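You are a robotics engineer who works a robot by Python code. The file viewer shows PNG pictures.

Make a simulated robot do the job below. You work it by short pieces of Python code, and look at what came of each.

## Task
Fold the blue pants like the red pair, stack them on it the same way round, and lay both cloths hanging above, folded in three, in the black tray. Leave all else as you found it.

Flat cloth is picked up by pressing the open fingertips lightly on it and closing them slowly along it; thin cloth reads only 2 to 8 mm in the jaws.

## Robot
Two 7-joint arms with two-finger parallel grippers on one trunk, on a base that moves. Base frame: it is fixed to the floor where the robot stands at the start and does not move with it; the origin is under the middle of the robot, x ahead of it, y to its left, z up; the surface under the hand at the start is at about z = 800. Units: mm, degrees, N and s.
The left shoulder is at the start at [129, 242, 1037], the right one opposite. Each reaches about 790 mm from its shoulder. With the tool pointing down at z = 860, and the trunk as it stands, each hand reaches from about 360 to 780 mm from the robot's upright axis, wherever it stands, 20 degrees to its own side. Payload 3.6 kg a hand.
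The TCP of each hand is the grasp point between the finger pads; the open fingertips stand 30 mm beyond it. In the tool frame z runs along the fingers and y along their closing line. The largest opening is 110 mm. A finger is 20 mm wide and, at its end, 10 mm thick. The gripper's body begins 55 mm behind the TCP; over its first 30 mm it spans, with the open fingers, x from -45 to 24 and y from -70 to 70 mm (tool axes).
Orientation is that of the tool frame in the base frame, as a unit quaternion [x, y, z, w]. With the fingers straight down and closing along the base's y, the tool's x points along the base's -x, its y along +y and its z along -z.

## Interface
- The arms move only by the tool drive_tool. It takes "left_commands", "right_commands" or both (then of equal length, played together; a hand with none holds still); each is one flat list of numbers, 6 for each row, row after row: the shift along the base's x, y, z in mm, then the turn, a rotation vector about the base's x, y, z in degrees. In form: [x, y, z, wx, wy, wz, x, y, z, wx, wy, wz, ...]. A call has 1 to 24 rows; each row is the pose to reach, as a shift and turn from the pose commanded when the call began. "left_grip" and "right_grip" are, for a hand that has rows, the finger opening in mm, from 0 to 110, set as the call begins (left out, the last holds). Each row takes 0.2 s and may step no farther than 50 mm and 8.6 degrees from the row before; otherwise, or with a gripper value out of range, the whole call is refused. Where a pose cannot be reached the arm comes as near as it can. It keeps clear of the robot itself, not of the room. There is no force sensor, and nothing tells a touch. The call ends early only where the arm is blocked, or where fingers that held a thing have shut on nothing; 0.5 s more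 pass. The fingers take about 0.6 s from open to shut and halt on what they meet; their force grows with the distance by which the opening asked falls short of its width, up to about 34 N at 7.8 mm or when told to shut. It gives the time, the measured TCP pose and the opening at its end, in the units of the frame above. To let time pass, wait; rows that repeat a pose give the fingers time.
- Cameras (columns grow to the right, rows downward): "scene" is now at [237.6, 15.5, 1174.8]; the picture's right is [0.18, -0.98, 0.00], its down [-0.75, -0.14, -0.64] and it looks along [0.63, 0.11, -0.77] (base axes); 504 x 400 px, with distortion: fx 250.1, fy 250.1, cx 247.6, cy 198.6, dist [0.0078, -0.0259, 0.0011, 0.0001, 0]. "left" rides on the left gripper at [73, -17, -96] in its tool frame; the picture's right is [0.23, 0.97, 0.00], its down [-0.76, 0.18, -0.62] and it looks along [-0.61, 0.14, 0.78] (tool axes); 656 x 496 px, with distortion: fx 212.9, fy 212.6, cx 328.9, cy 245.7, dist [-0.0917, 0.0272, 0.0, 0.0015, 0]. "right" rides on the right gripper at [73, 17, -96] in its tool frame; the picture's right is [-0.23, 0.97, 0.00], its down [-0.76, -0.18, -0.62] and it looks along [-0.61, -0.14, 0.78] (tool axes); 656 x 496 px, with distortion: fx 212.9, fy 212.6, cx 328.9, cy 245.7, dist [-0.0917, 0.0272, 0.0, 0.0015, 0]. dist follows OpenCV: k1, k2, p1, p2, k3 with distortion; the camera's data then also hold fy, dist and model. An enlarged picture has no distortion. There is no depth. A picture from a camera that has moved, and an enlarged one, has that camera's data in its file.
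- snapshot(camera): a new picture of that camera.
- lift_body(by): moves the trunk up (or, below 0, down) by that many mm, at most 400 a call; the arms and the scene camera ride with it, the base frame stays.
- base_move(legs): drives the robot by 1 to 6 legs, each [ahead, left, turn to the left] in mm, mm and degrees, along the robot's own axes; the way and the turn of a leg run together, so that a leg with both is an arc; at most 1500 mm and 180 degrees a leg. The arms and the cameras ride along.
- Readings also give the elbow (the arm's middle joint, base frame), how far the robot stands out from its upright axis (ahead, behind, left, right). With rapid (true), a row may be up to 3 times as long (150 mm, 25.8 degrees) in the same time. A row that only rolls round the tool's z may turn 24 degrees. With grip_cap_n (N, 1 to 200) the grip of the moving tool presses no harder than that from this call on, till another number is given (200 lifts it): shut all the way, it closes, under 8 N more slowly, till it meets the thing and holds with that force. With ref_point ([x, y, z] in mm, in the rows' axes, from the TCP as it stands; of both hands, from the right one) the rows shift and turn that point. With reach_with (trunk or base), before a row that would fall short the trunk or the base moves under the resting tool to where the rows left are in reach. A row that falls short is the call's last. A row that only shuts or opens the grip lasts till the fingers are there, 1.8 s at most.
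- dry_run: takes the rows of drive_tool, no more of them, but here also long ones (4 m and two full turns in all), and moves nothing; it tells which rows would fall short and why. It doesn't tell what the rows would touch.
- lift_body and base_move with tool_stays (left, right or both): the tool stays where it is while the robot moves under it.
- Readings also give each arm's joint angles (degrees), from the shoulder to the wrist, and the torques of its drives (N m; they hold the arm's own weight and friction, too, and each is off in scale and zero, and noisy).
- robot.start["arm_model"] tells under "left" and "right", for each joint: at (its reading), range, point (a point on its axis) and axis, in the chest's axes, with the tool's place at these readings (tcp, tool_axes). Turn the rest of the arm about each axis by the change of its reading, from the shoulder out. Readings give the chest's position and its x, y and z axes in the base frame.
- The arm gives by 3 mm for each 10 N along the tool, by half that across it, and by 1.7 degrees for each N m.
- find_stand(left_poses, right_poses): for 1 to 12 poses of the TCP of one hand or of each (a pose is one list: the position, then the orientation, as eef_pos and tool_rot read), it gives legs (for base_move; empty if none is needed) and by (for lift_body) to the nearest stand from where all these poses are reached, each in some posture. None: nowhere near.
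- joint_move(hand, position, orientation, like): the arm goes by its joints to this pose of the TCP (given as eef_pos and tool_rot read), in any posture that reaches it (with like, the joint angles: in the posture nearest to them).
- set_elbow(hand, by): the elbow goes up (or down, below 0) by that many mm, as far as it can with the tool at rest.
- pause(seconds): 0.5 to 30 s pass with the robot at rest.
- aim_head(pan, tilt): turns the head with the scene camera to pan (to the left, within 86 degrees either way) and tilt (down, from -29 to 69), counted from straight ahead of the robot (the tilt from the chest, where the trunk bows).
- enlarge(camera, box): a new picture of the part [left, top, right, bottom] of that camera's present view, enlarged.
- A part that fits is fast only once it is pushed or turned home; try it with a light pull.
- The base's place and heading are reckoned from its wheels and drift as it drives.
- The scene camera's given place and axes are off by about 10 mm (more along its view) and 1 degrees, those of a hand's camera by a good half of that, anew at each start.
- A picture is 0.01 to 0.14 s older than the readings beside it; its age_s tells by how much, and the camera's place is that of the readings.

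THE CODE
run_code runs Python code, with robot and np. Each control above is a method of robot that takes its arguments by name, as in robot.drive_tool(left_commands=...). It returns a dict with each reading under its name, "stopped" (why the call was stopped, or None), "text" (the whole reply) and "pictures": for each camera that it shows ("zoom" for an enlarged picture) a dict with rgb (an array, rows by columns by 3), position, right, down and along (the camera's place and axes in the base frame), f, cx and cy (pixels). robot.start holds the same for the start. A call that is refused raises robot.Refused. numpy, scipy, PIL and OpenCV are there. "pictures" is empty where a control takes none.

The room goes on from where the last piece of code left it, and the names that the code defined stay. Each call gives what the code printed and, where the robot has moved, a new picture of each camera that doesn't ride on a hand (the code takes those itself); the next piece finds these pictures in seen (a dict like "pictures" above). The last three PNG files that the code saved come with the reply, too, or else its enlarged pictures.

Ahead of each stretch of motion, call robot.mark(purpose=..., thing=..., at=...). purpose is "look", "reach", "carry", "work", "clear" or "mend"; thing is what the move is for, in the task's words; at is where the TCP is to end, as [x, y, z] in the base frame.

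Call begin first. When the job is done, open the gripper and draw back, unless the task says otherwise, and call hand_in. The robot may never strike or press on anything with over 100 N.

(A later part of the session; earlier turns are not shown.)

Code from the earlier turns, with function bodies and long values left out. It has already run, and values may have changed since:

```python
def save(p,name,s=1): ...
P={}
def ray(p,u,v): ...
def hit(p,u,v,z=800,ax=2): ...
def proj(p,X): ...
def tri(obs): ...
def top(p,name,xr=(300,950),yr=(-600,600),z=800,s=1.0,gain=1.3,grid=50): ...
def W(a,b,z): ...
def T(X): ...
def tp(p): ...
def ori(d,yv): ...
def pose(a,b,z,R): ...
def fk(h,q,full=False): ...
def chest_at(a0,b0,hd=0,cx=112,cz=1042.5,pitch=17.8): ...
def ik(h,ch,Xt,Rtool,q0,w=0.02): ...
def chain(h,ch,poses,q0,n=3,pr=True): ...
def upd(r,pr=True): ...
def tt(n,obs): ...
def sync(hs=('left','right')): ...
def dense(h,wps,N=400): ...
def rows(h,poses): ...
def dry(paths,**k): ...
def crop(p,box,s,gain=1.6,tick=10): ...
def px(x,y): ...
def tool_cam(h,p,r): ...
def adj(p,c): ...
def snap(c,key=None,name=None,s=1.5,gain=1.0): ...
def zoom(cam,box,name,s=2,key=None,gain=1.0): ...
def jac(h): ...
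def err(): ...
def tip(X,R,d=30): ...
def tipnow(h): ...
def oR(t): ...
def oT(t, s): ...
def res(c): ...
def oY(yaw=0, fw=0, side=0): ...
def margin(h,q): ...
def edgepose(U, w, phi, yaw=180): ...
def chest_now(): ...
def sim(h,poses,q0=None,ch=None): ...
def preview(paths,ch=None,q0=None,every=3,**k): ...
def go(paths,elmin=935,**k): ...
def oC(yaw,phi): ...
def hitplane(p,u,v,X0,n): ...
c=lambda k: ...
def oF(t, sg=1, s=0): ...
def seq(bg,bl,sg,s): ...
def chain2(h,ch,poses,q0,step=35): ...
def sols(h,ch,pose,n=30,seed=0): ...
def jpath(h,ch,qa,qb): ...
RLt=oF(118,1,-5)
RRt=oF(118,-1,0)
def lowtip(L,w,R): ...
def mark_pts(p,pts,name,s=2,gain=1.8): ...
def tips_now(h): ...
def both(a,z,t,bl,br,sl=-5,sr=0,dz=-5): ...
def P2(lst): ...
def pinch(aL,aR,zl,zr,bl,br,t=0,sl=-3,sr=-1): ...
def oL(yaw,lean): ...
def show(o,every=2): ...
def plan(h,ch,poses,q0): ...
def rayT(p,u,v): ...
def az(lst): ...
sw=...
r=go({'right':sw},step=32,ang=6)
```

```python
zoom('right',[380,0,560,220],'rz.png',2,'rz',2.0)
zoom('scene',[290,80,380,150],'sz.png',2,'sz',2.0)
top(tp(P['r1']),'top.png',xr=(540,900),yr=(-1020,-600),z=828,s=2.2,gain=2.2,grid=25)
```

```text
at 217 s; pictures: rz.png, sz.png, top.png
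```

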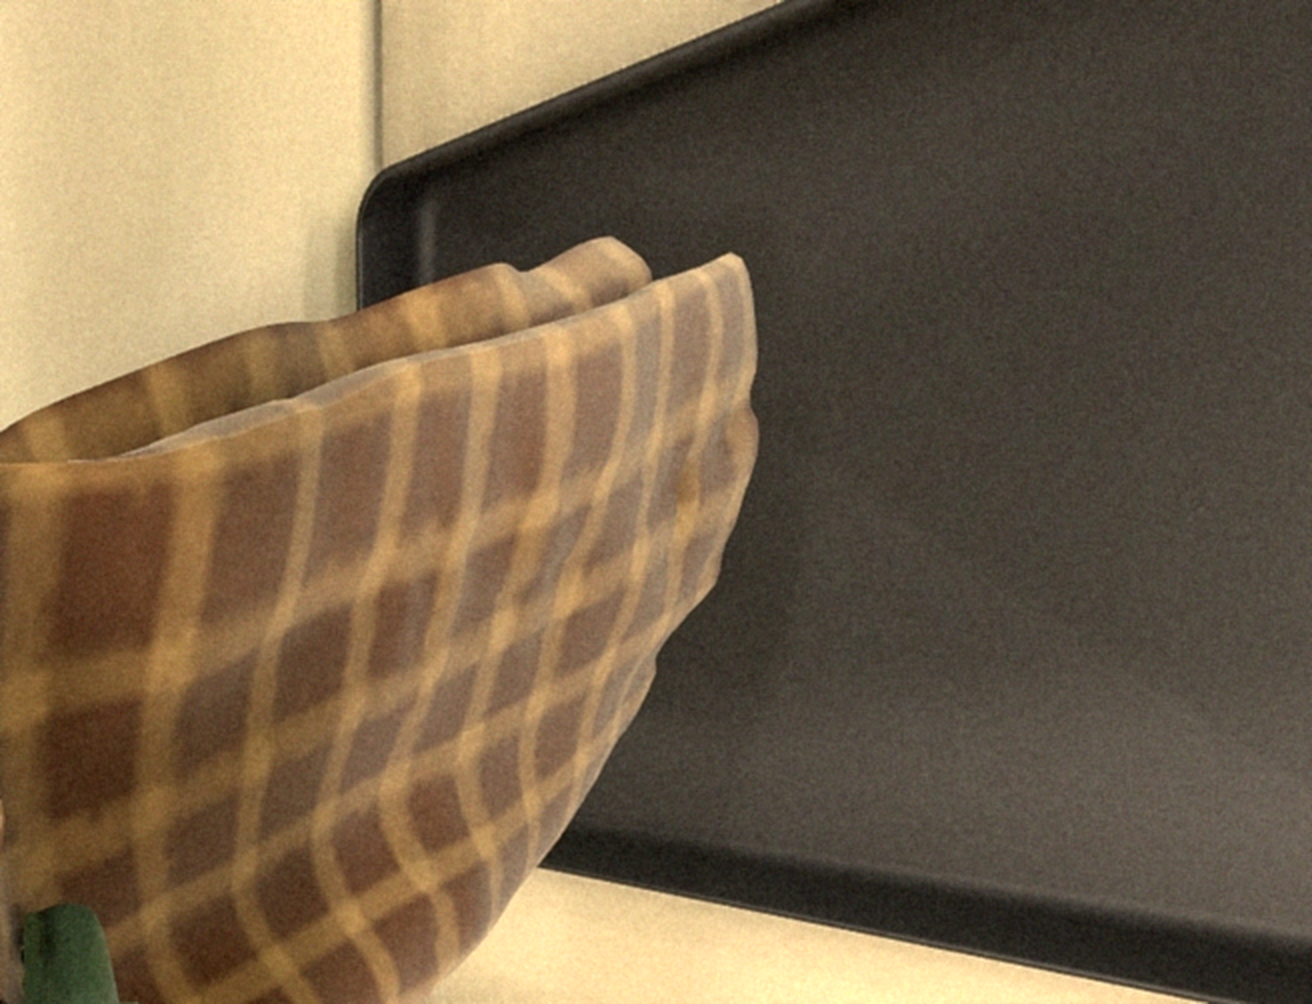

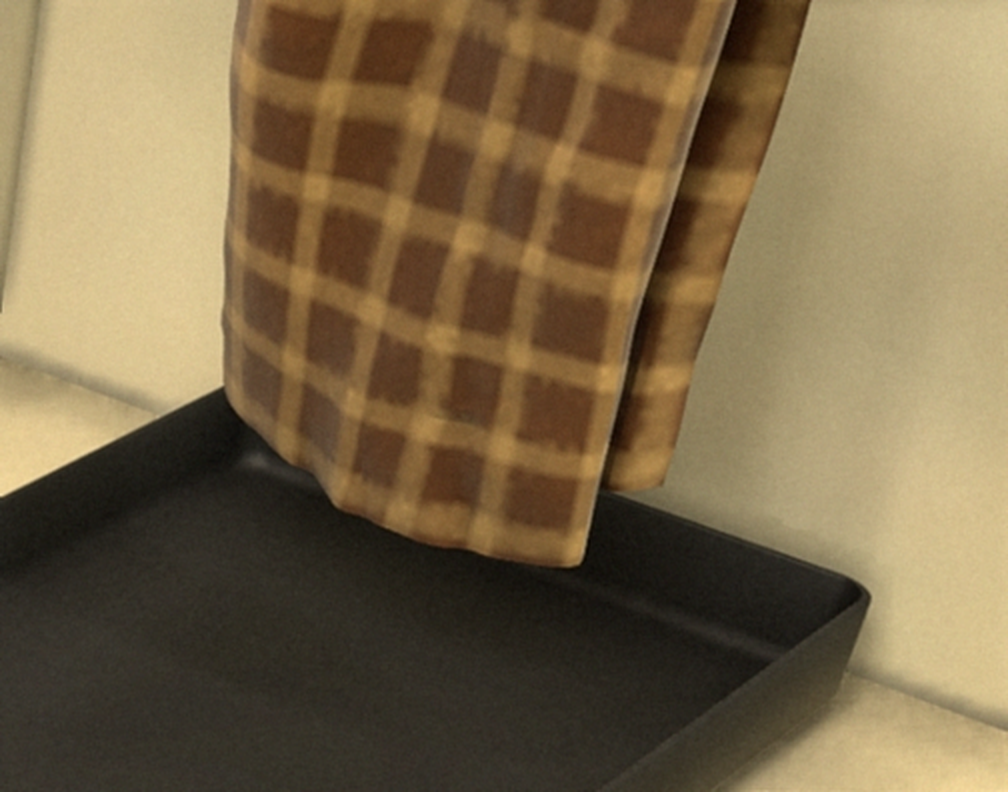

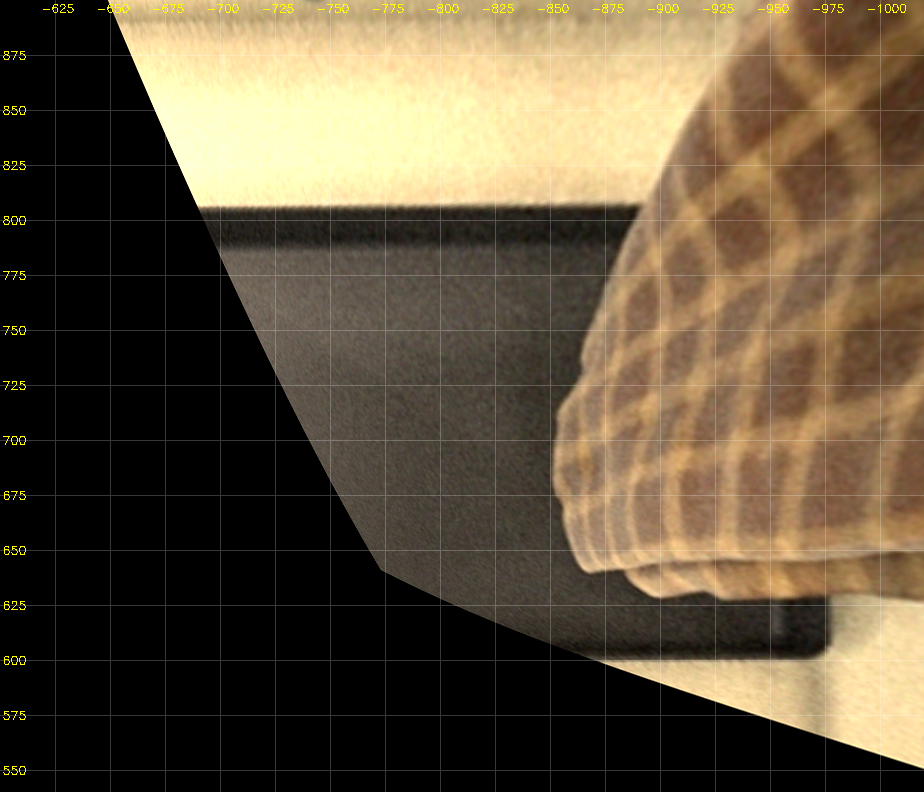

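```python
tt('tray near-right rim',[(P['sz'],866/2,592/2),(P['rz'],370/2,183/2)])
tt('packet near fold low',[(P['sz'],582/2,566/2),(P['rz'],735/2,254/2)])
tt('packet hem low',[(P['sz'],664/2,486/2),(P['rz'],648/2,268/2)])
tt('packet mid low',[(P['sz'],336/2,505/2),(P['rz'],718/2,578/2)])
for u,v in [(500,594),(78,372),(510,157),(918,300)]:
    print(np.round(T(hit(P['tz'],u/2,v/2,830))))
for u,v in [(495,664),(76,445)]:
    print(np.round(T(hit(P['tz'],u/2,v/2,798))))
print(tipnow('right'))
```

```text
tray near-right rim [ 606.3 -965.7  833. ] [3.7 3.7]
packet near fold low [ 640.9 -848.4  867.5] [1.7 1.7]
packet hem low [ 635.  -858.4  887.7] [2.9 2.9]
packet mid low [ 705.2 -838.1  864.7] [3.4 3.4]
[ 611. -662.  830.]
[ 813. -668.  830.]
[ 814. -969.  830.]
[ 610. -969.  830.]
[ 610. -668.  798.]
[ 812. -668.  798.]
[ 696. -830. 1090.]
at 217 s; pictures: none, as the robot has not moved
```

```python
lay=[tip([697,-895,1058],oL(0,58)),tip([697,-912,1028],oL(0,58)),tip([697,-880,1010],oL(0,52)),tip([697,-830,982],oL(0,46)),tip([697,-780,942],oL(0,44)),tip([697,-742,895],oL(0,44))]
dry({'right':lay})
r=go({'right':lay[:2]},step=25)
r=go({'right':lay[2:]},step=25)
snap('right','r1','r1.png',1.5,1.6)
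zoom('scene',[245,70,380,190],'sz.png',2,'sz',2.0)
```

```text
10 rows: every row is in reach
t 219.3 stopped: None base [ 152.9 -117.3] 0.2 chest [ 262.9 -116.3 1043.5] pitch 17.7
  left [687.8 213.4 964.8] z [0.42, -0.08, -0.9] y [0.9, 0.0, 0.43] grip 69.8 q [109.0, 72.0, -72.0, 119.0, 117.0, -104.0, -12.0] el [ 403.  414. 1049.]
  right [ 695.6 -886.6 1044.4] z [-0.0, -0.85, -0.53] y [-0.0, 0.53, -0.85] grip 2.5 q [132.0, 65.0, -108.0, 53.0, 70.0, -101.0, 16.0] el [ 427. -630. 1094.]
t 222.1 stopped: None base [ 152.9 -117.3] 0.2 chest [ 263.2 -116.1 1043. ] pitch 17.8
  left [687.9 213.3 964.8] z [0.42, -0.08, -0.9] y [0.9, 0.0, 0.43] grip 69.8 q [109.0, 72.0, -72.0, 119.0, 118.0, -104.0, -12.0] el [ 403.  414. 1049.]
  right [ 695.9 -720.7  916.4] z [0.0, -0.69, -0.72] y [-0.0, 0.72, -0.69] grip 2.5 q [125.0, 70.0, -110.0, 88.0, 96.0, -122.0, 56.0] el [ 411. -642. 1068.]
at 222 s; pictures: scene, r1.png, sz.png
```

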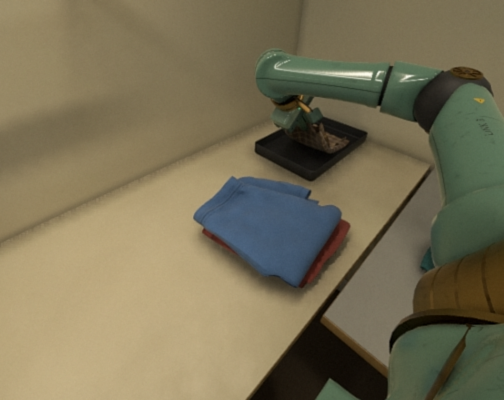

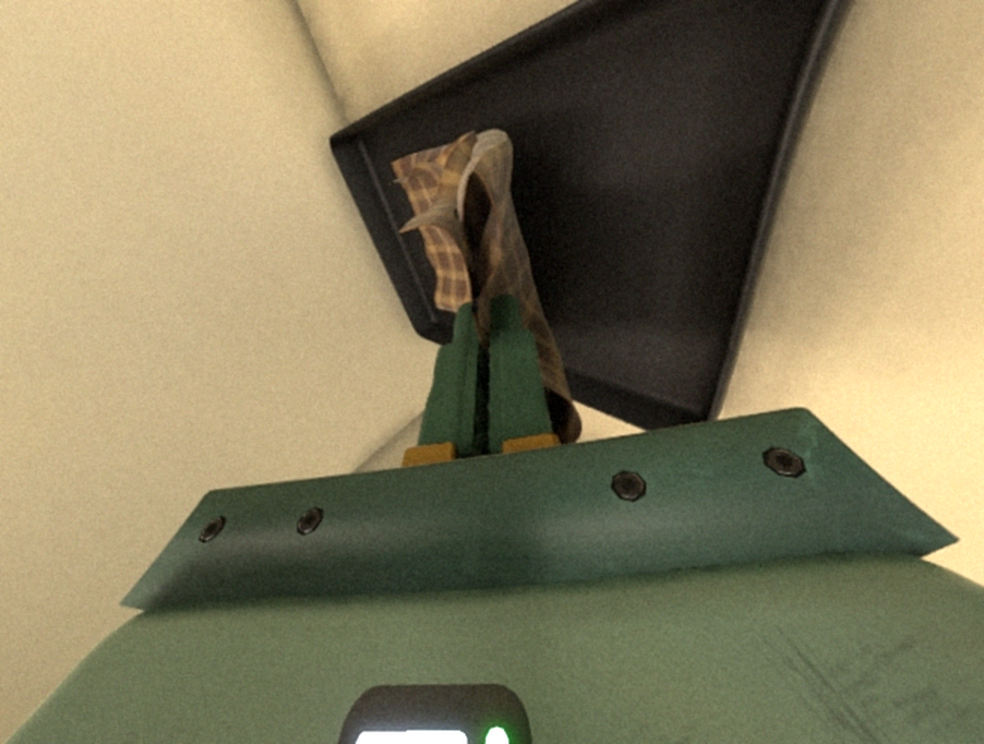

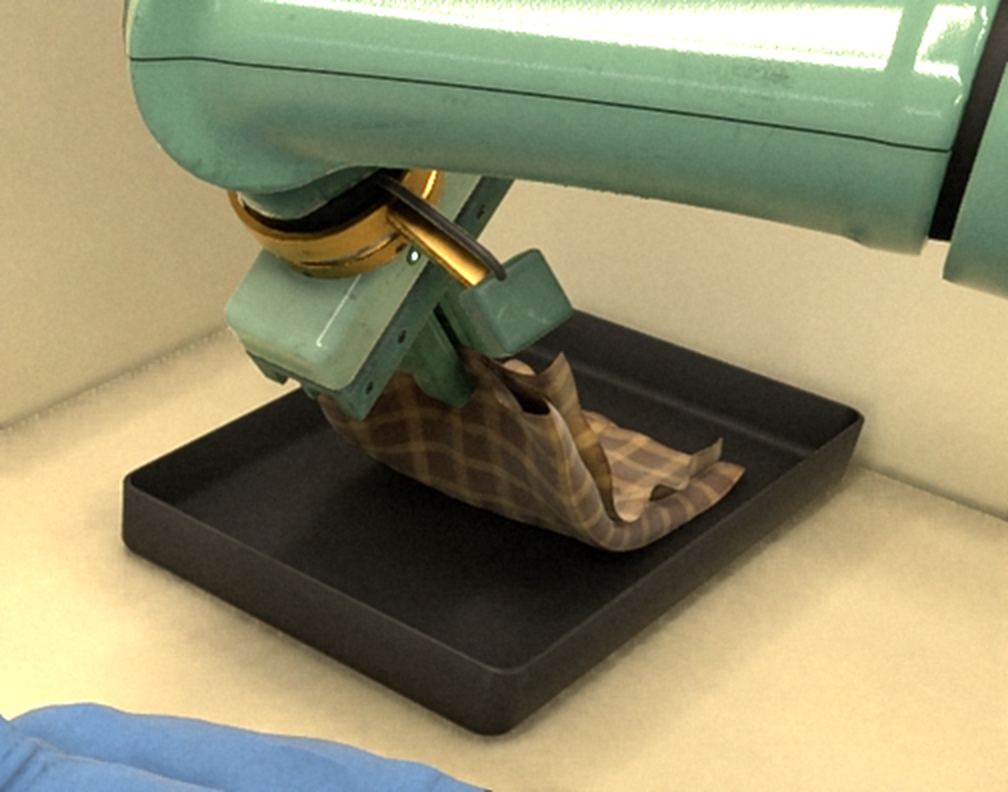

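```python
tt('free corner',[(P['sz'],744/2,468/2),(P['r1'],392/1.5,162/1.5)])
tt('rim near-right',[(P['sz'],862/2,412/2),(P['r1'],331/1.5,138/1.5)])
for u,v in [(850,5),(783,190),(722,410)]:
    print('left rim',np.round(T(hit(P['r1'],u/1.5,v/1.5,829))))
for u,v in [(392,162),(437,305)]:
    print('end',np.round(T(hit(P['r1'],u/1.5,v/1.5,805))))
for u,v in [(331,145),(415,330)]:
    print('right rim',np.round(T(hit(P['r1'],u/1.5,v/1.5,829))))
```

```text
free corner [ 637.3 -914.8  812.5] [1.1 1.1]
rim near-right [ 608.6 -961.   834.6] [0.3 0.3]
left rim [ 628. -664.  829.]
left rim [ 666. -663.  829.]
left rim [ 767. -661.  829.]
end [ 637. -930.  805.]
end [ 779. -940.  805.]
right rim [ 612. -979.  829.]
right rim [ 805. -967.  829.]
at 222 s; pictures: none, as the robot has not moved
```

```python
r=go({'right':[tip([697,-724,862],oL(0,43)),tip([697,-716,838],oL(0,42))]},step=20)
robot.mark(purpose='clear',thing='folded brown cloth in the black tray',at=list(W(697,-640,930)))
r=go({'right':[tip([697,-714,840],oL(0,42)),tip([697,-690,858],oL(0,42)),tip([697,-660,905],oL(0,42))]},grip={'right':24},step=18)
snap('right','r1','r1.png',1.5,1.6)
zoom('scene',[245,70,380,190],'sz.png',2,'sz',2.0)
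```

```text
t 223.5 stopped: None base [ 152.9 -117.3] 0.2 chest [ 264.1 -116.4 1040.6] pitch 17.9
  left [687.6 213.4 965.3] z [0.42, -0.08, -0.9] y [0.9, 0.0, 0.43] grip 69.8 q [110.0, 72.0, -72.0, 119.0, 118.0, -104.0, -12.0] el [ 403.  415. 1048.]
  right [ 695.9 -695.5  861.1] z [-0.0, -0.67, -0.74] y [-0.0, 0.74, -0.67] grip 2.5 q [123.0, 68.0, -115.0, 90.0, 95.0, -116.0, 61.0] el [ 421. -638. 1058.]
t 225.1 stopped: None base [ 152.9 -117.3] 0.2 chest [ 264.2 -116.3 1040.6] pitch 18.0
  left [688.  213.5 964.7] z [0.42, -0.08, -0.9] y [0.9, 0.0, 0.43] grip 69.8 q [110.0, 72.0, -72.0, 119.0, 118.0, -104.0, -12.0] el [ 404.  414. 1048.]
  right [ 696.  -640.1  927.5] z [-0.0, -0.67, -0.74] y [-0.0, 0.74, -0.67] grip 24.5 q [132.0, 65.0, -115.0, 97.0, 112.0, -134.0, 75.0] el [ 431. -628. 1087.]
at 225 s; pictures: scene, r1.png, sz.png
```

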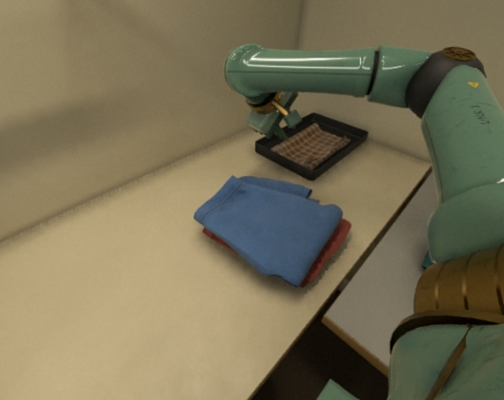

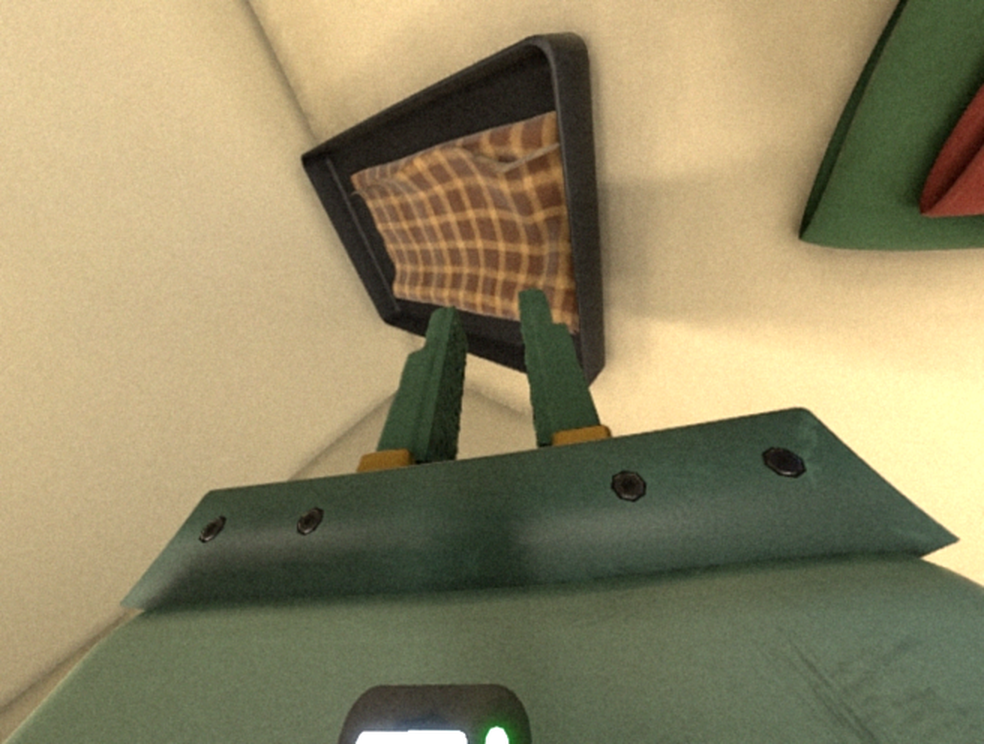

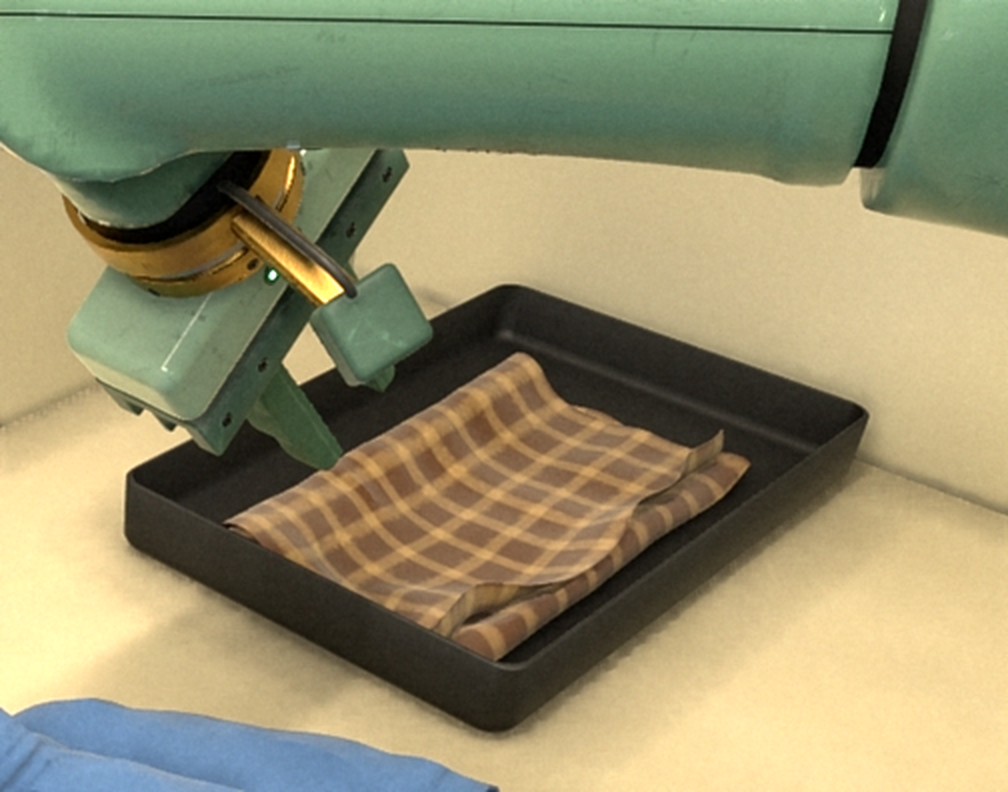

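```python
zoom('right',[195,20,415,260],'rz.png',2,'rz',1.6)
zoom('scene',[265,110,355,178],'sz.png',2,'sz',2.0)
```

```text
at 225 s; pictures: rz.png, sz.png
```

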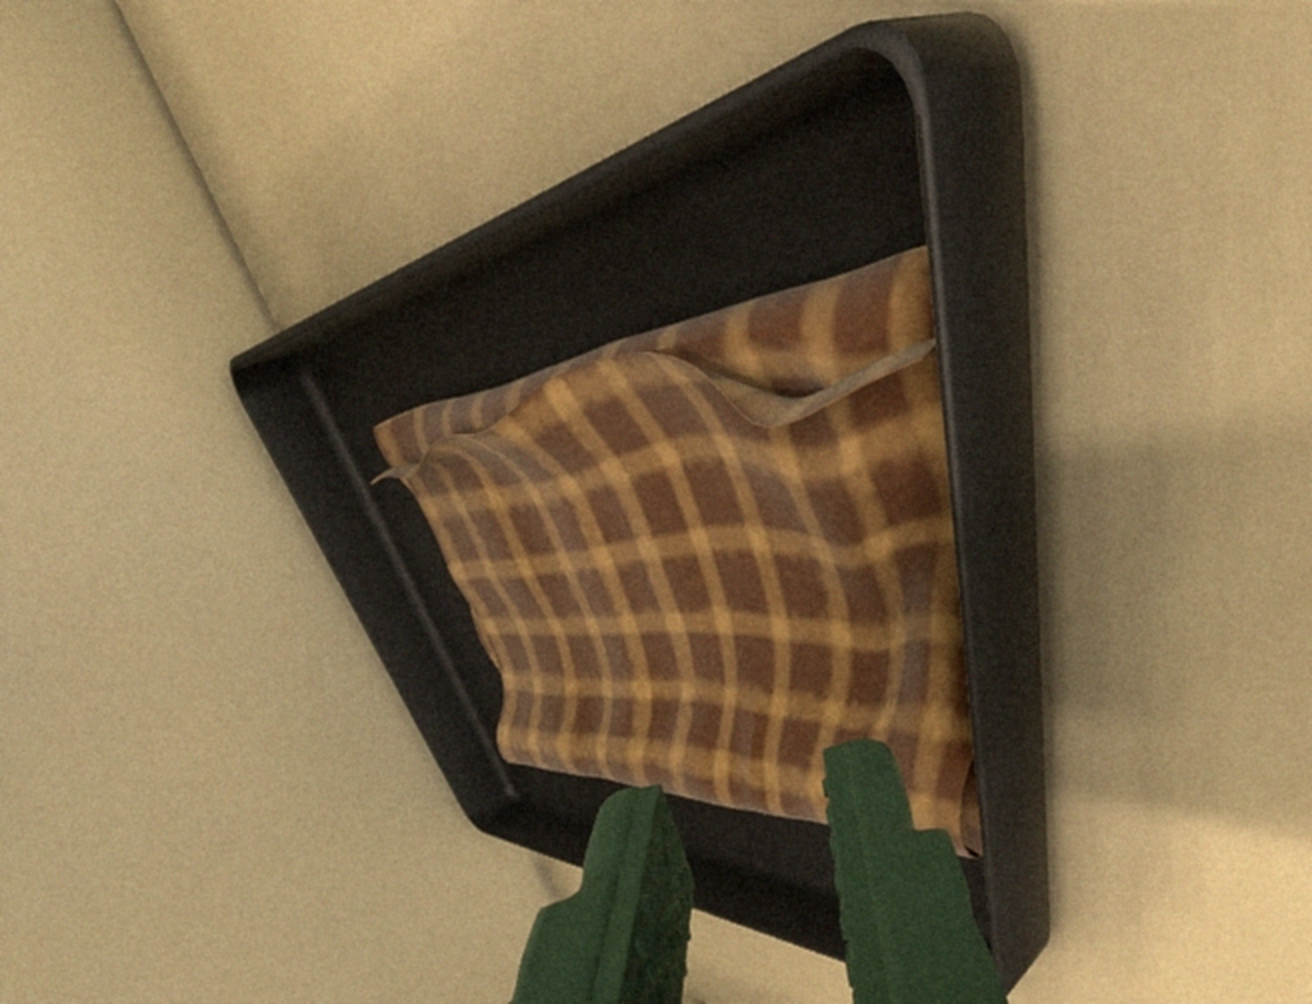

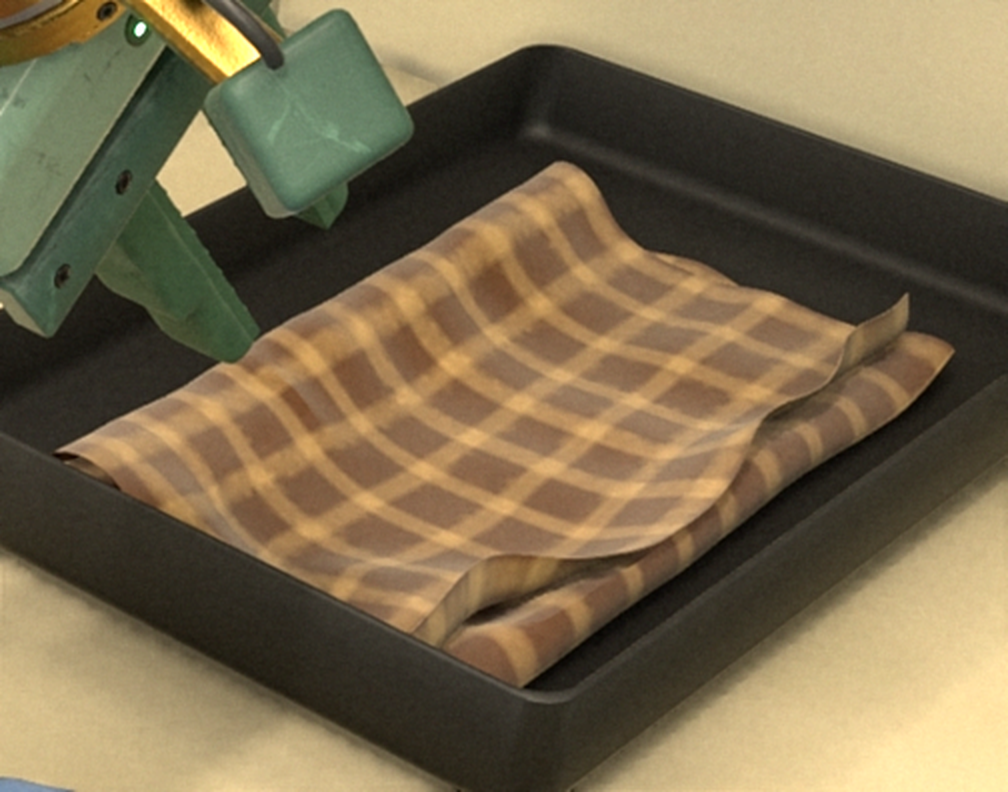

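```python
tt('far fold right top',[(P['sz'],560/2,163/2),(P['rz'],500/2,748/2)])
tt('far fold left',[(P['sz'],56/2,453/2),(P['rz'],968/2,855/2)])
tt('near fold right',[(P['sz'],953/2,348/2),(P['rz'],374/2,428/2)])
tt('hem right',[(P['sz'],906/2,293/2),(P['rz'],371/2,484/2)])
tt('hem bump',[(P['sz'],478/2,562/2),(P['rz'],768/2,427/2)])
tt('rim far right',[(P['sz'],545/2,46/2),(P['rz'],478/2,828/2)])
tt('floor far right',[(P['sz'],535/2,132/2),(P['rz'],512/2,794/2)])
tt('rim near left',[(P['sz'],545/2,700/2),(P['rz'],895/2,40/2)])
```

```text
far fold right top [ 755.2 -888.4  835.1] [0.9 0.9]
far fold left [ 757.2 -671.   826.9] [1. 1.]
near fold right [ 640.  -920.7  811. ] [1.3 1.3]
hem right [ 655.6 -915.4  823.9] [1.3 1.3]
hem bump [ 656.2 -712.3  825. ] [2.4 2.4]
rim far right [  840.  -1015.9   808.7] [0. 0.]
floor far right [ 815.7 -977.4  797.7] [0.4 0.4]
rim near left [ 609.  -669.1  829.8] [2.4 2.4]
at 225 s; pictures: none, as the robot has not moved
```

```python
robot.mark(purpose='reach',thing='orange striped cloth on the rail',at=list(W(785,62,1016)))
pa={'right':[tip([700,-590,960],oL(22,44)),tip([703,-460,992],oL(58,50)),tip([705,-320,1000],oF(58,-1,0))]}
dry(pa); preview(pa,every=3)
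r=go(pa,grip={'right':70})
r=robot.base_move(legs=[[-88,275,0]]); upd(r); sync()
r=robot.aim_head(pan=0,tilt=28); upd(r,False)
p=snap('scene','s50','a.png',2,1.3)
zoom('scene',[150,0,360,260],'b.png',2,'sz50',1.4)
```

```text
14 rows: every row is in reach
  right 3 [ 693. -585.  974.] err 0 [ 137.   66. -112.  110.  113. -137.   69.] el [ 420. -632. 1100.] wr [ 654. -460. 1112.]
  right 6 [ 688. -516. 1000.] err 0 [ 138.   66. -106.  123.  109. -133.   59.] el [ 418. -632. 1105.] wr [ 601. -409. 1130.]
  right 9 [ 683. -443. 1012.] err 0 [ 136.   64.  -99.  133.  102. -123.   46.] el [ 428. -626. 1107.] wr [ 558. -369. 1133.]
  right 12 [ 680. -363. 1015.] err 0 [ 131.   60.  -94.  140.   90. -111.   35.] el [ 449. -614. 1105.] wr [ 526. -336. 1123.]
  right 14 [ 680. -320. 1016.] err 3 [ 131.   57.  -94.  141.   84. -102.   29.] el [ 463. -603. 1111.] wr [ 521. -319. 1119.]
t 228.2 stopped: None base [ 152.9 -117.3] 0.2 chest [ 264.1 -116.2 1040.7] pitch 17.9
  left [688.  213.5 964.8] z [0.42, -0.08, -0.9] y [0.9, 0.0, 0.43] grip 69.8 q [110.0, 72.0, -72.0, 119.0, 118.0, -104.0, -12.0] el [ 403.  414. 1048.]
  right [ 678.7 -319.5 1016.2] z [0.85, -0.01, -0.53] y [-0.53, 0.0, -0.85] grip 69.8 q [128.0, 57.0, -91.0, 142.0, 85.0, -105.0, 30.0] el [ 465. -603. 1103.]
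t 230.8 stopped: None base [ 62.6 158. ] 0.0 chest [ 178.8  163.3 1040.6] pitch 17.9
  left [601.7 494.3 964.8] z [0.42, -0.08, -0.9] y [0.91, 0.0, 0.42] grip 69.8 q [110.0, 72.0, -72.0, 119.0, 118.0, -104.0, -12.0] el [ 317.  695. 1048.]
  right [ 593.4  -38.6 1016.7] z [0.85, -0.0, -0.53] y [-0.53, 0.0, -0.85] grip 69.8 q [128.0, 57.0, -91.0, 142.0, 85.0, -105.0, 30.0] el [ 381. -323. 1103.]
at 232 s; pictures: scene, a.png, b.png
```

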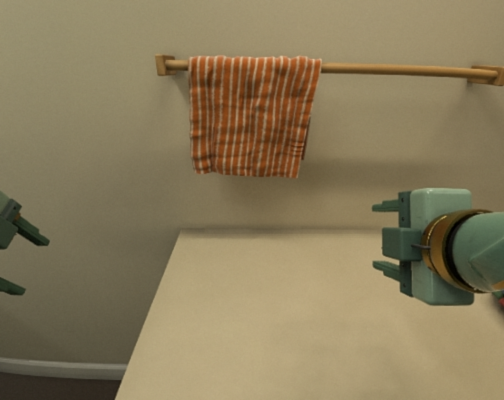

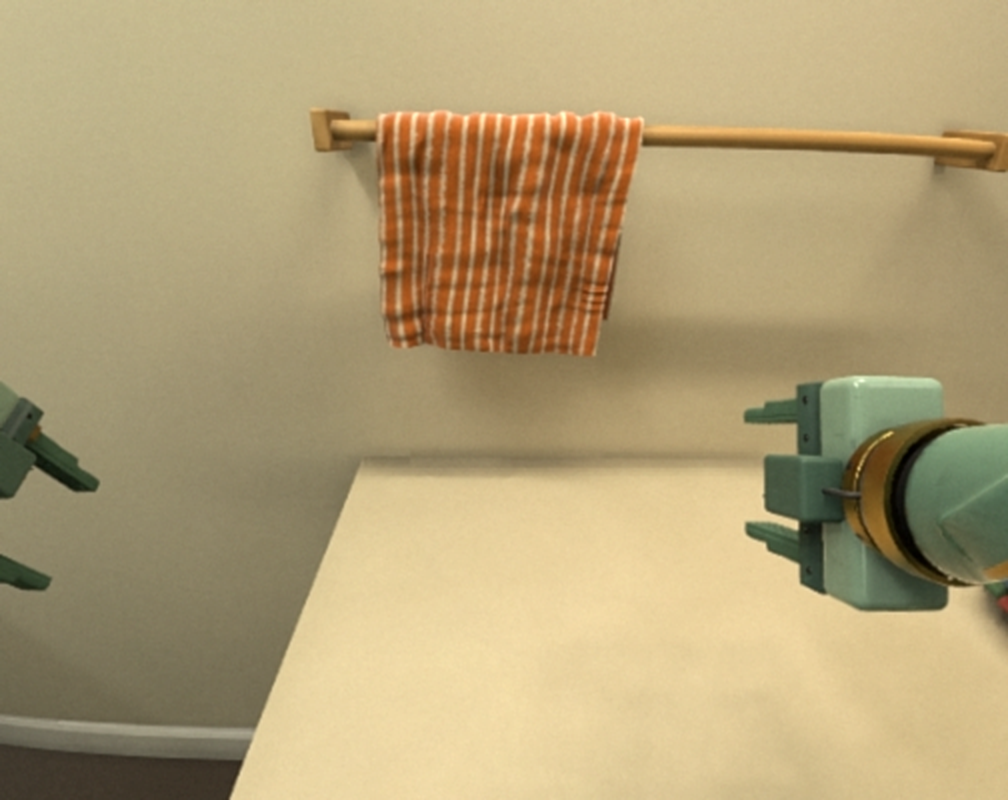

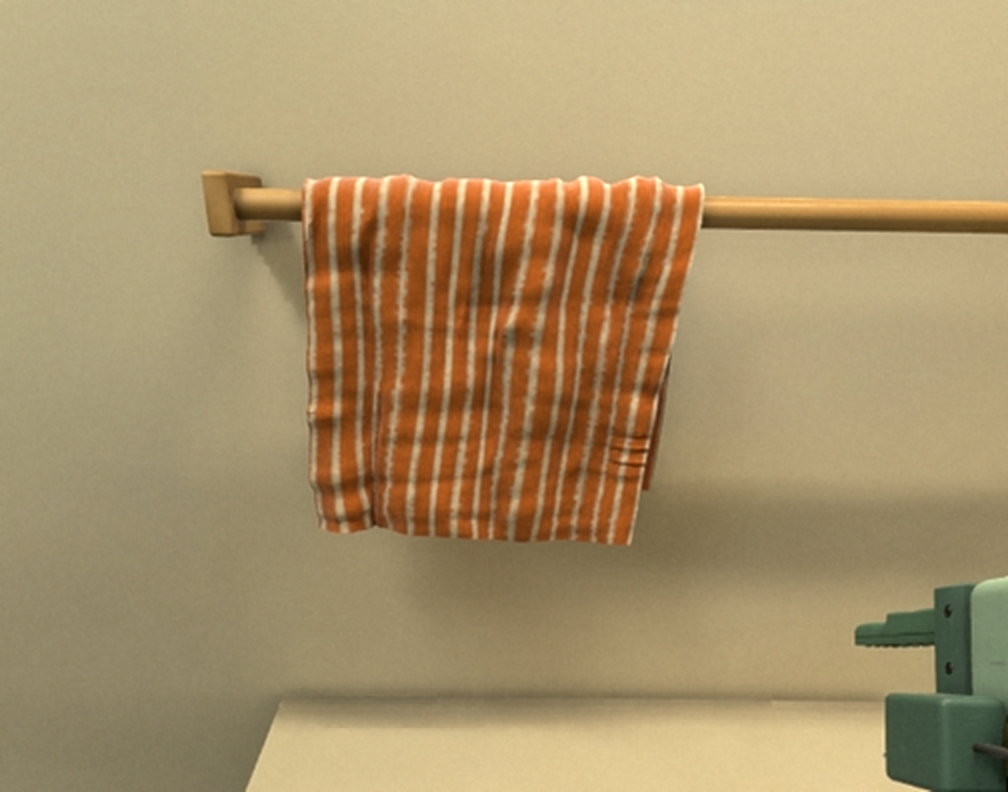

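```python
snap('left','l50','b.png',1.5,1.3);snap('right','r50','c.png',1.5,1.3)
for u,v in [(320,528),(378,525),(500,540),(632,545)]:
    print(np.round(T(hitplane(P['sz50'],u/2,v/2,W(828,0,0),W(1,0,0)))))
print('table corner',np.round(T(hit(P['sz50'],280/2,702/2,800))))
```

```text
[ 828.  127. 1025.]
[ 828.   88. 1025.]
[ 828.    3. 1009.]
[828. -96. 999.]
table corner [912. 345. 800.]
at 232 s; pictures: b.png, c.png
```

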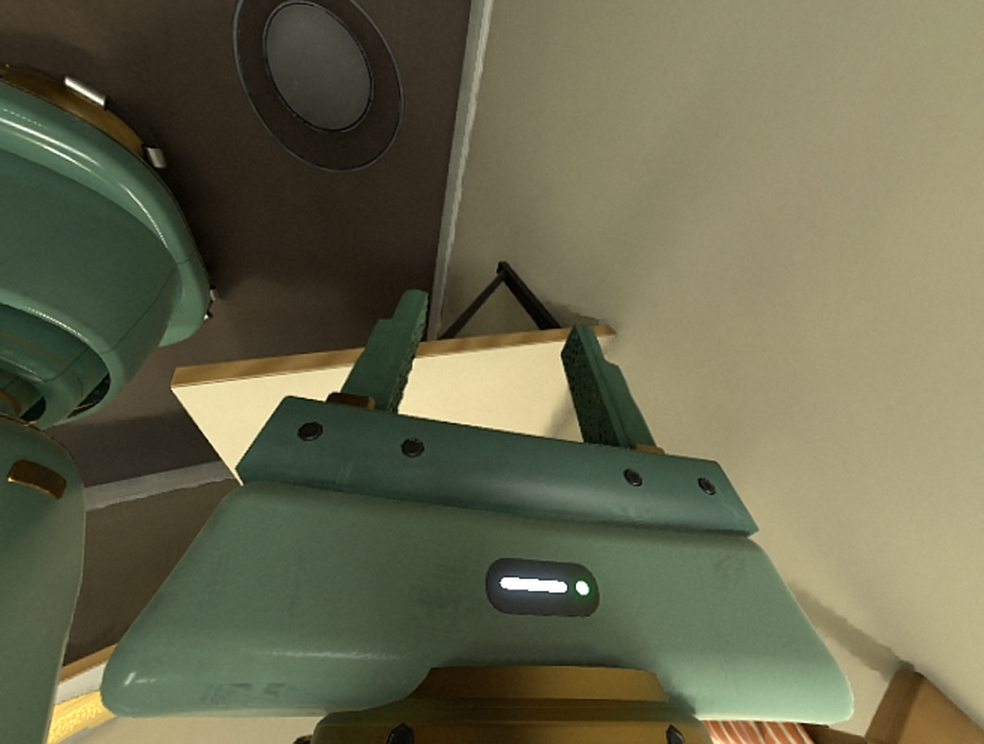

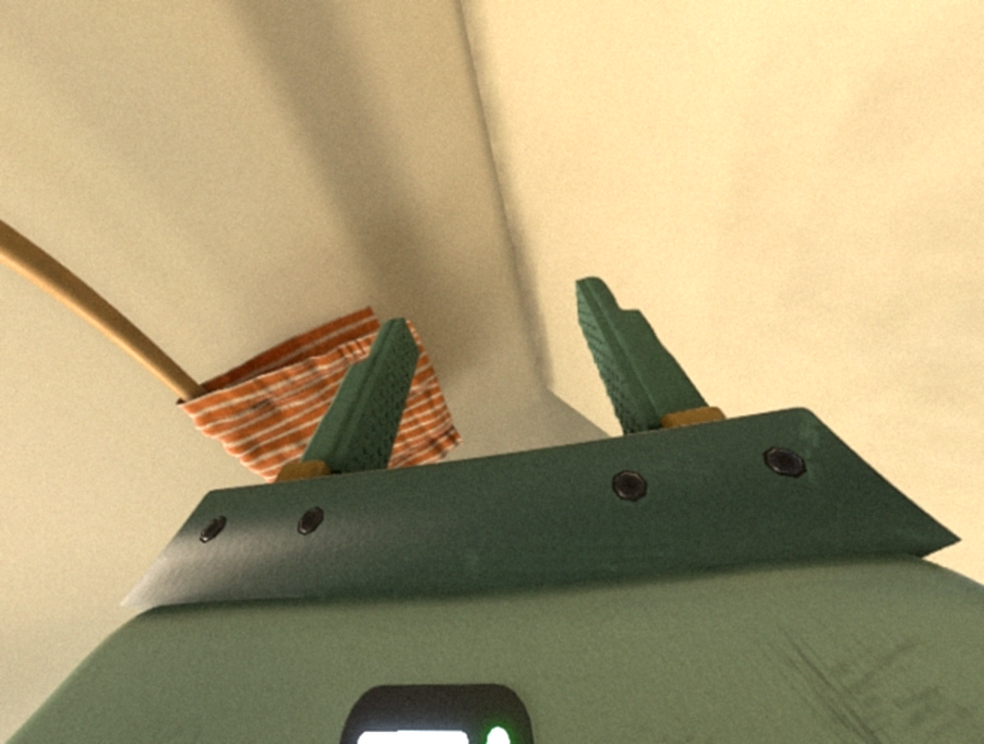

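```python
for u,v in [(320,528),(378,525),(500,540),(632,545)]:
    print(np.round(hitplane(P['sz50'],u/2,v/2,np.array([828,0,0.]),np.array([1.,0,0]))))
tt('hem left',[(P['sz50'],320/2,528/2),(P['r50'],461/1.5,442/1.5)])
tt('hem right',[(P['sz50'],632/2,545/2),(P['r50'],412/1.5,320/1.5)])
tt('back hem right',[(P['sz50'],648/2,490/2),(P['r50'],370/1.5,307/1.5)])
```

```text
[ 828.  272. 1011.]
[ 828.  230. 1014.]
[ 828.  142. 1003.]
[ 828.   46. 1001.]
hem left [858.7 280.  997.1] [1.7 1.7]
hem right [834.7  45.2 995.3] [2.6 2.6]
back hem right [ 877.1   28.2 1024.8] [1.4 1.4]
at 232 s; pictures: none, as the robot has not moved
```

```python
pa={'left':[tip([680,360,970],oF(62,1,-5)),tip([745,280,1003],oF(98,1,-5)),tip([785,253,1014],RLt)],
    'right':[tip([690,15,1002],oF(80,-1,0)),tip([750,55,1008],oF(104,-1,0)),tip([785,66,1012],RRt)]}
preview(pa,every=4); dry(pa)
```

```text
left 4 [636. 399. 978.] err 0 [104.  62. -71. 131.  82. -94.   5.] el [ 367.  668. 1033.] wr [ 490.  415. 1100.]
  left 8 [681. 321. 992.] err 0 [ 95.  47. -77. 130.  37. -94.  18.] el [424. 615. 989.] wr [ 495.  337. 1030.]
  left 12 [ 734.  269. 1000.] err 0 [ 91.  34. -87. 111.  -9. -86.  30.] el [458. 558. 956.] wr [554. 285. 943.]
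  left 14 [ 759.  256. 1000.] err 0 [ 91.  29. -90.  99. -24. -84.  40.] el [470. 532. 950.] wr [592. 272. 911.]
  right 4 [ 639.   -1. 1010.] err 0 [ 121.   47.  -97.  137.   59. -107.   38.] el [ 426. -288. 1085.] wr [ 458.   -1. 1066.]
  right 8 [ 688.   36. 1004.] err 0 [ 114.   38. -104.  126.   31. -108.   45.] el [ 462. -246. 1055.] wr [ 499.   36. 1000.]
  right 12 [738.  61. 999.] err 0 [ 109.   28. -111.  108.    6. -107.   56.] el [ 486. -201. 1031.] wr [560.  61. 933.]
  right 14 [759.  66. 998.] err 0 [ 108.   24. -113.   98.   -1. -107.   61.] el [ 493. -182. 1022.] wr [591.  66. 909.]
14 rows: every row is in reach
at 232 s; pictures: scene
```

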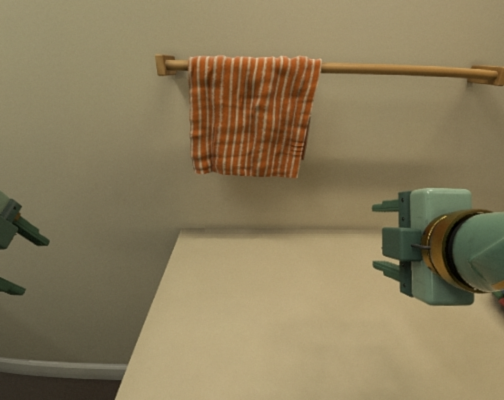

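```python
r=go(pa,grip={'left':70,'right':70})
zoom('left',[200,60,500,320],'b.png',2,'zl51',1.6);zoom('right',[170,60,470,320],'c.png',2,'zr51',1.6)
zoom('scene',[170,120,330,230],'a.png',2,'sz51',1.4)
```

```text
t 236.3 stopped: None base [ 62.6 158. ] 0.0 chest [ 178.8  163.1 1041. ] pitch 17.9
  left [758.5 254.8 999.7] z [0.88, -0.09, 0.47] y [-0.47, 0.0, 0.88] grip 69.8 q [89.0, 29.0, -88.0, 99.0, -25.0, -83.0, 38.0] el [468. 532. 944.]
  right [759.1  65.8 998.5] z [0.88, -0.0, 0.47] y [0.47, 0.0, -0.88] grip 69.8 q [106.0, 25.0, -110.0, 98.0, -4.0, -105.0, 59.0] el [ 491. -185. 1014.]
at 236 s; pictures: scene, b.png, c.png, a.png
```

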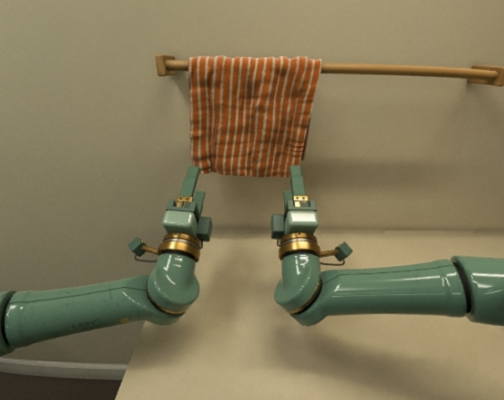

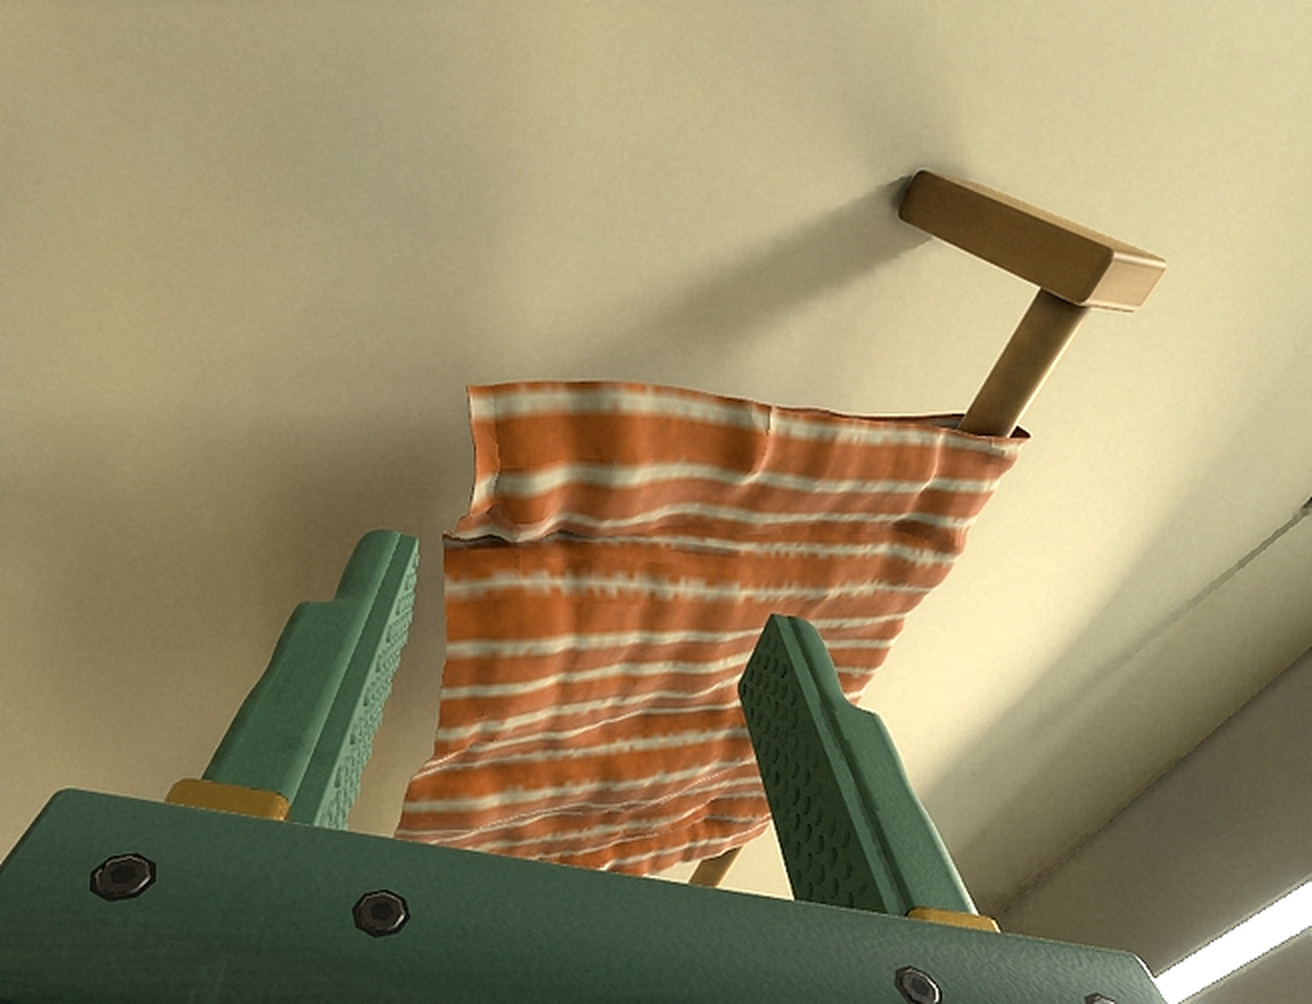

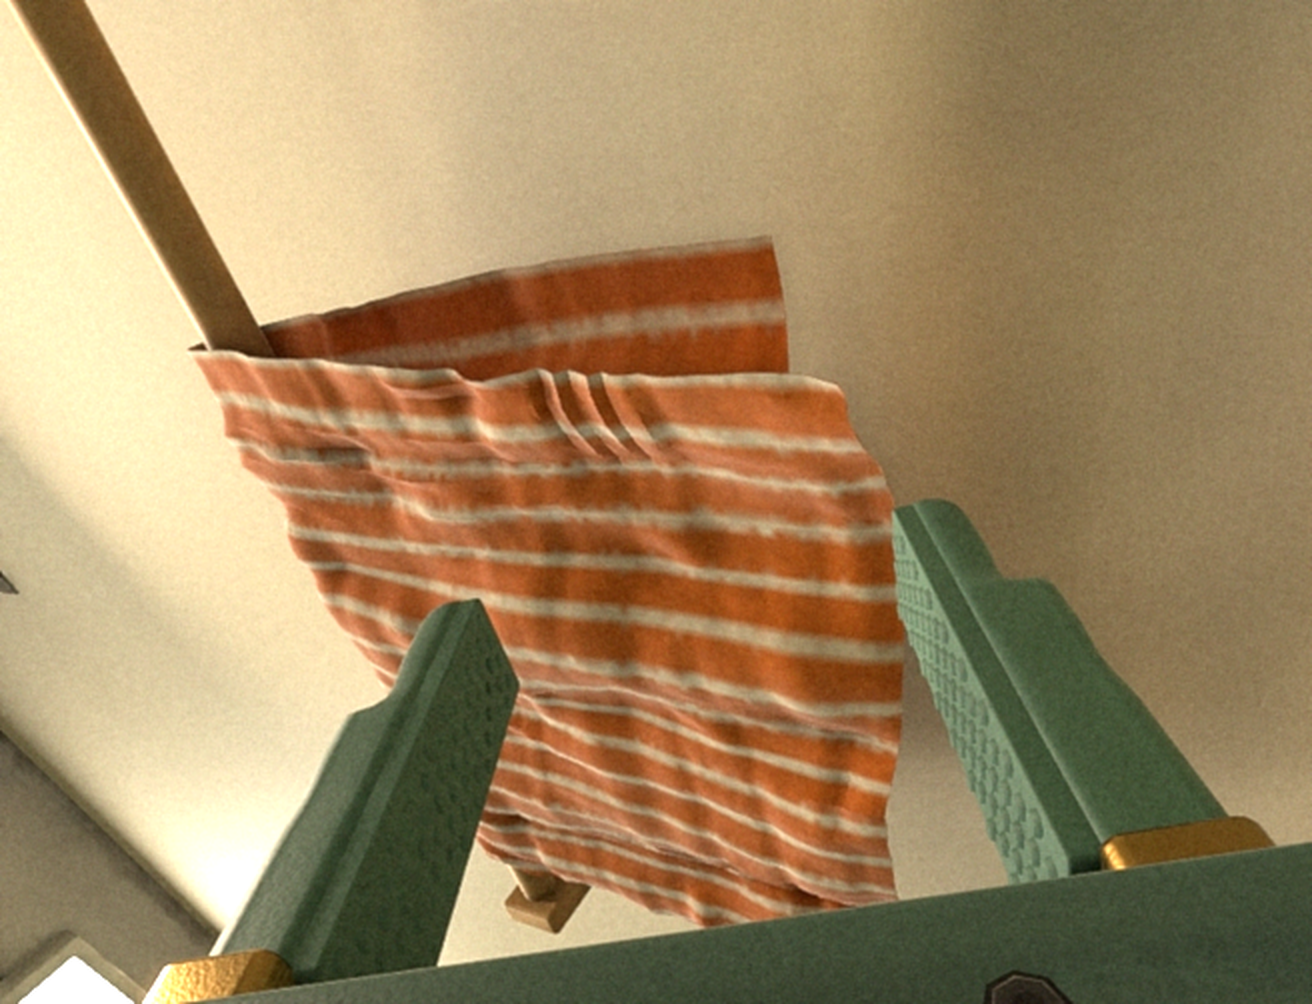

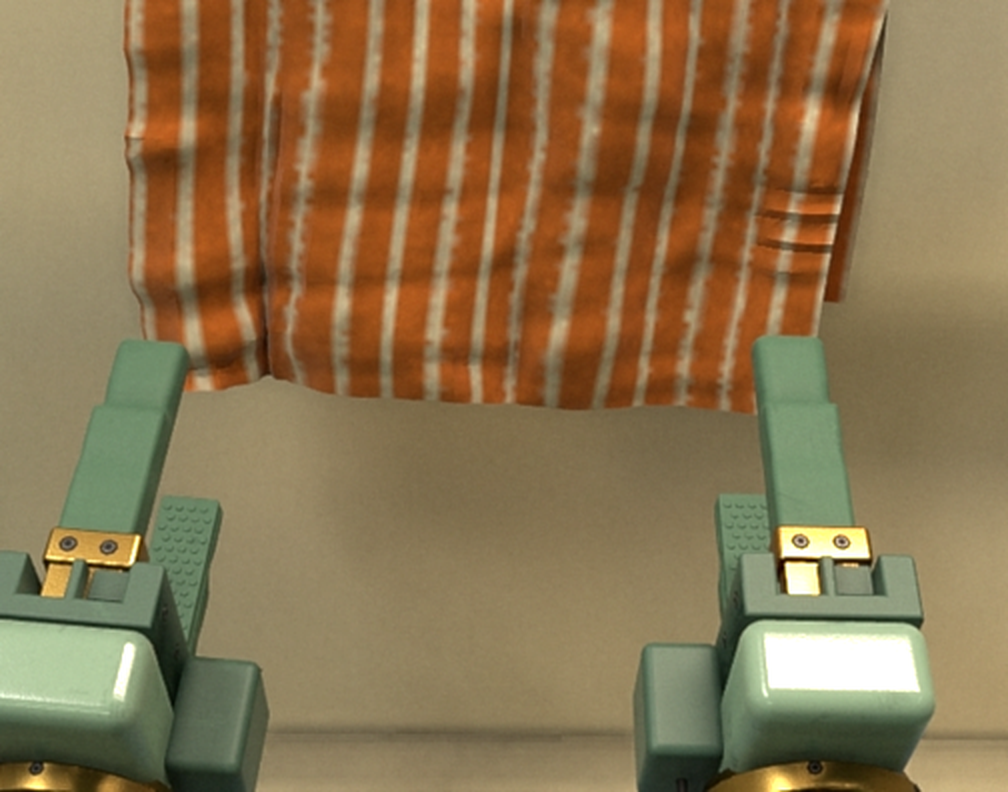

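```python
tt('L corner',[(P['zl51'],468/2,386/2),(P['sz50'],320/2,528/2)])
tt('L stripe2',[(P['zl51'],474/2,500/2),(P['sz51'],200/2,390/2)])
tt('L ridge',[(P['zl51'],443/2,536/2),(P['sz51'],268/2,376/2)])
tt('R corner',[(P['zr51'],840/2,388/2),(P['sz50'],632/2,545/2)])
tt('R stripe3',[(P['zr51'],886/2,485/2),(P['sz51'],722/2,408/2)])
tt('R stripe4',[(P['zr51'],892/2,533/2),(P['sz51'],682/2,405/2)])
tt('R back corner',[(P['zr51'],771/2,236/2),(P['sz51'],842/2,301/2)])
tt('R back corner2',[(P['zr51'],771/2,236/2),(P['r50'],370/1.5,307/1.5)])
```

```text
L corner [ 837.4  274.1 1007.1] [0.6 0.6]
L stripe2 [ 825.9  254.5 1007.8] [1.8 1.8]
L ridge [ 841.8  234.  1007.7] [0.7 0.7]
R corner [830.4  46.2 999.3] [0.8 0.8]
R stripe3 [845.2  72.6 996.5] [0.2 0.2]
R stripe4 [848.4  86.3 996.6] [0.4 0.4]
R back corner [ 873.8   27.1 1027.6] [0.3 0.3]
R back corner2 [ 866.7   25.5 1024.4] [0.4 0.4]
at 236 s; pictures: none, as the robot has not moved
```

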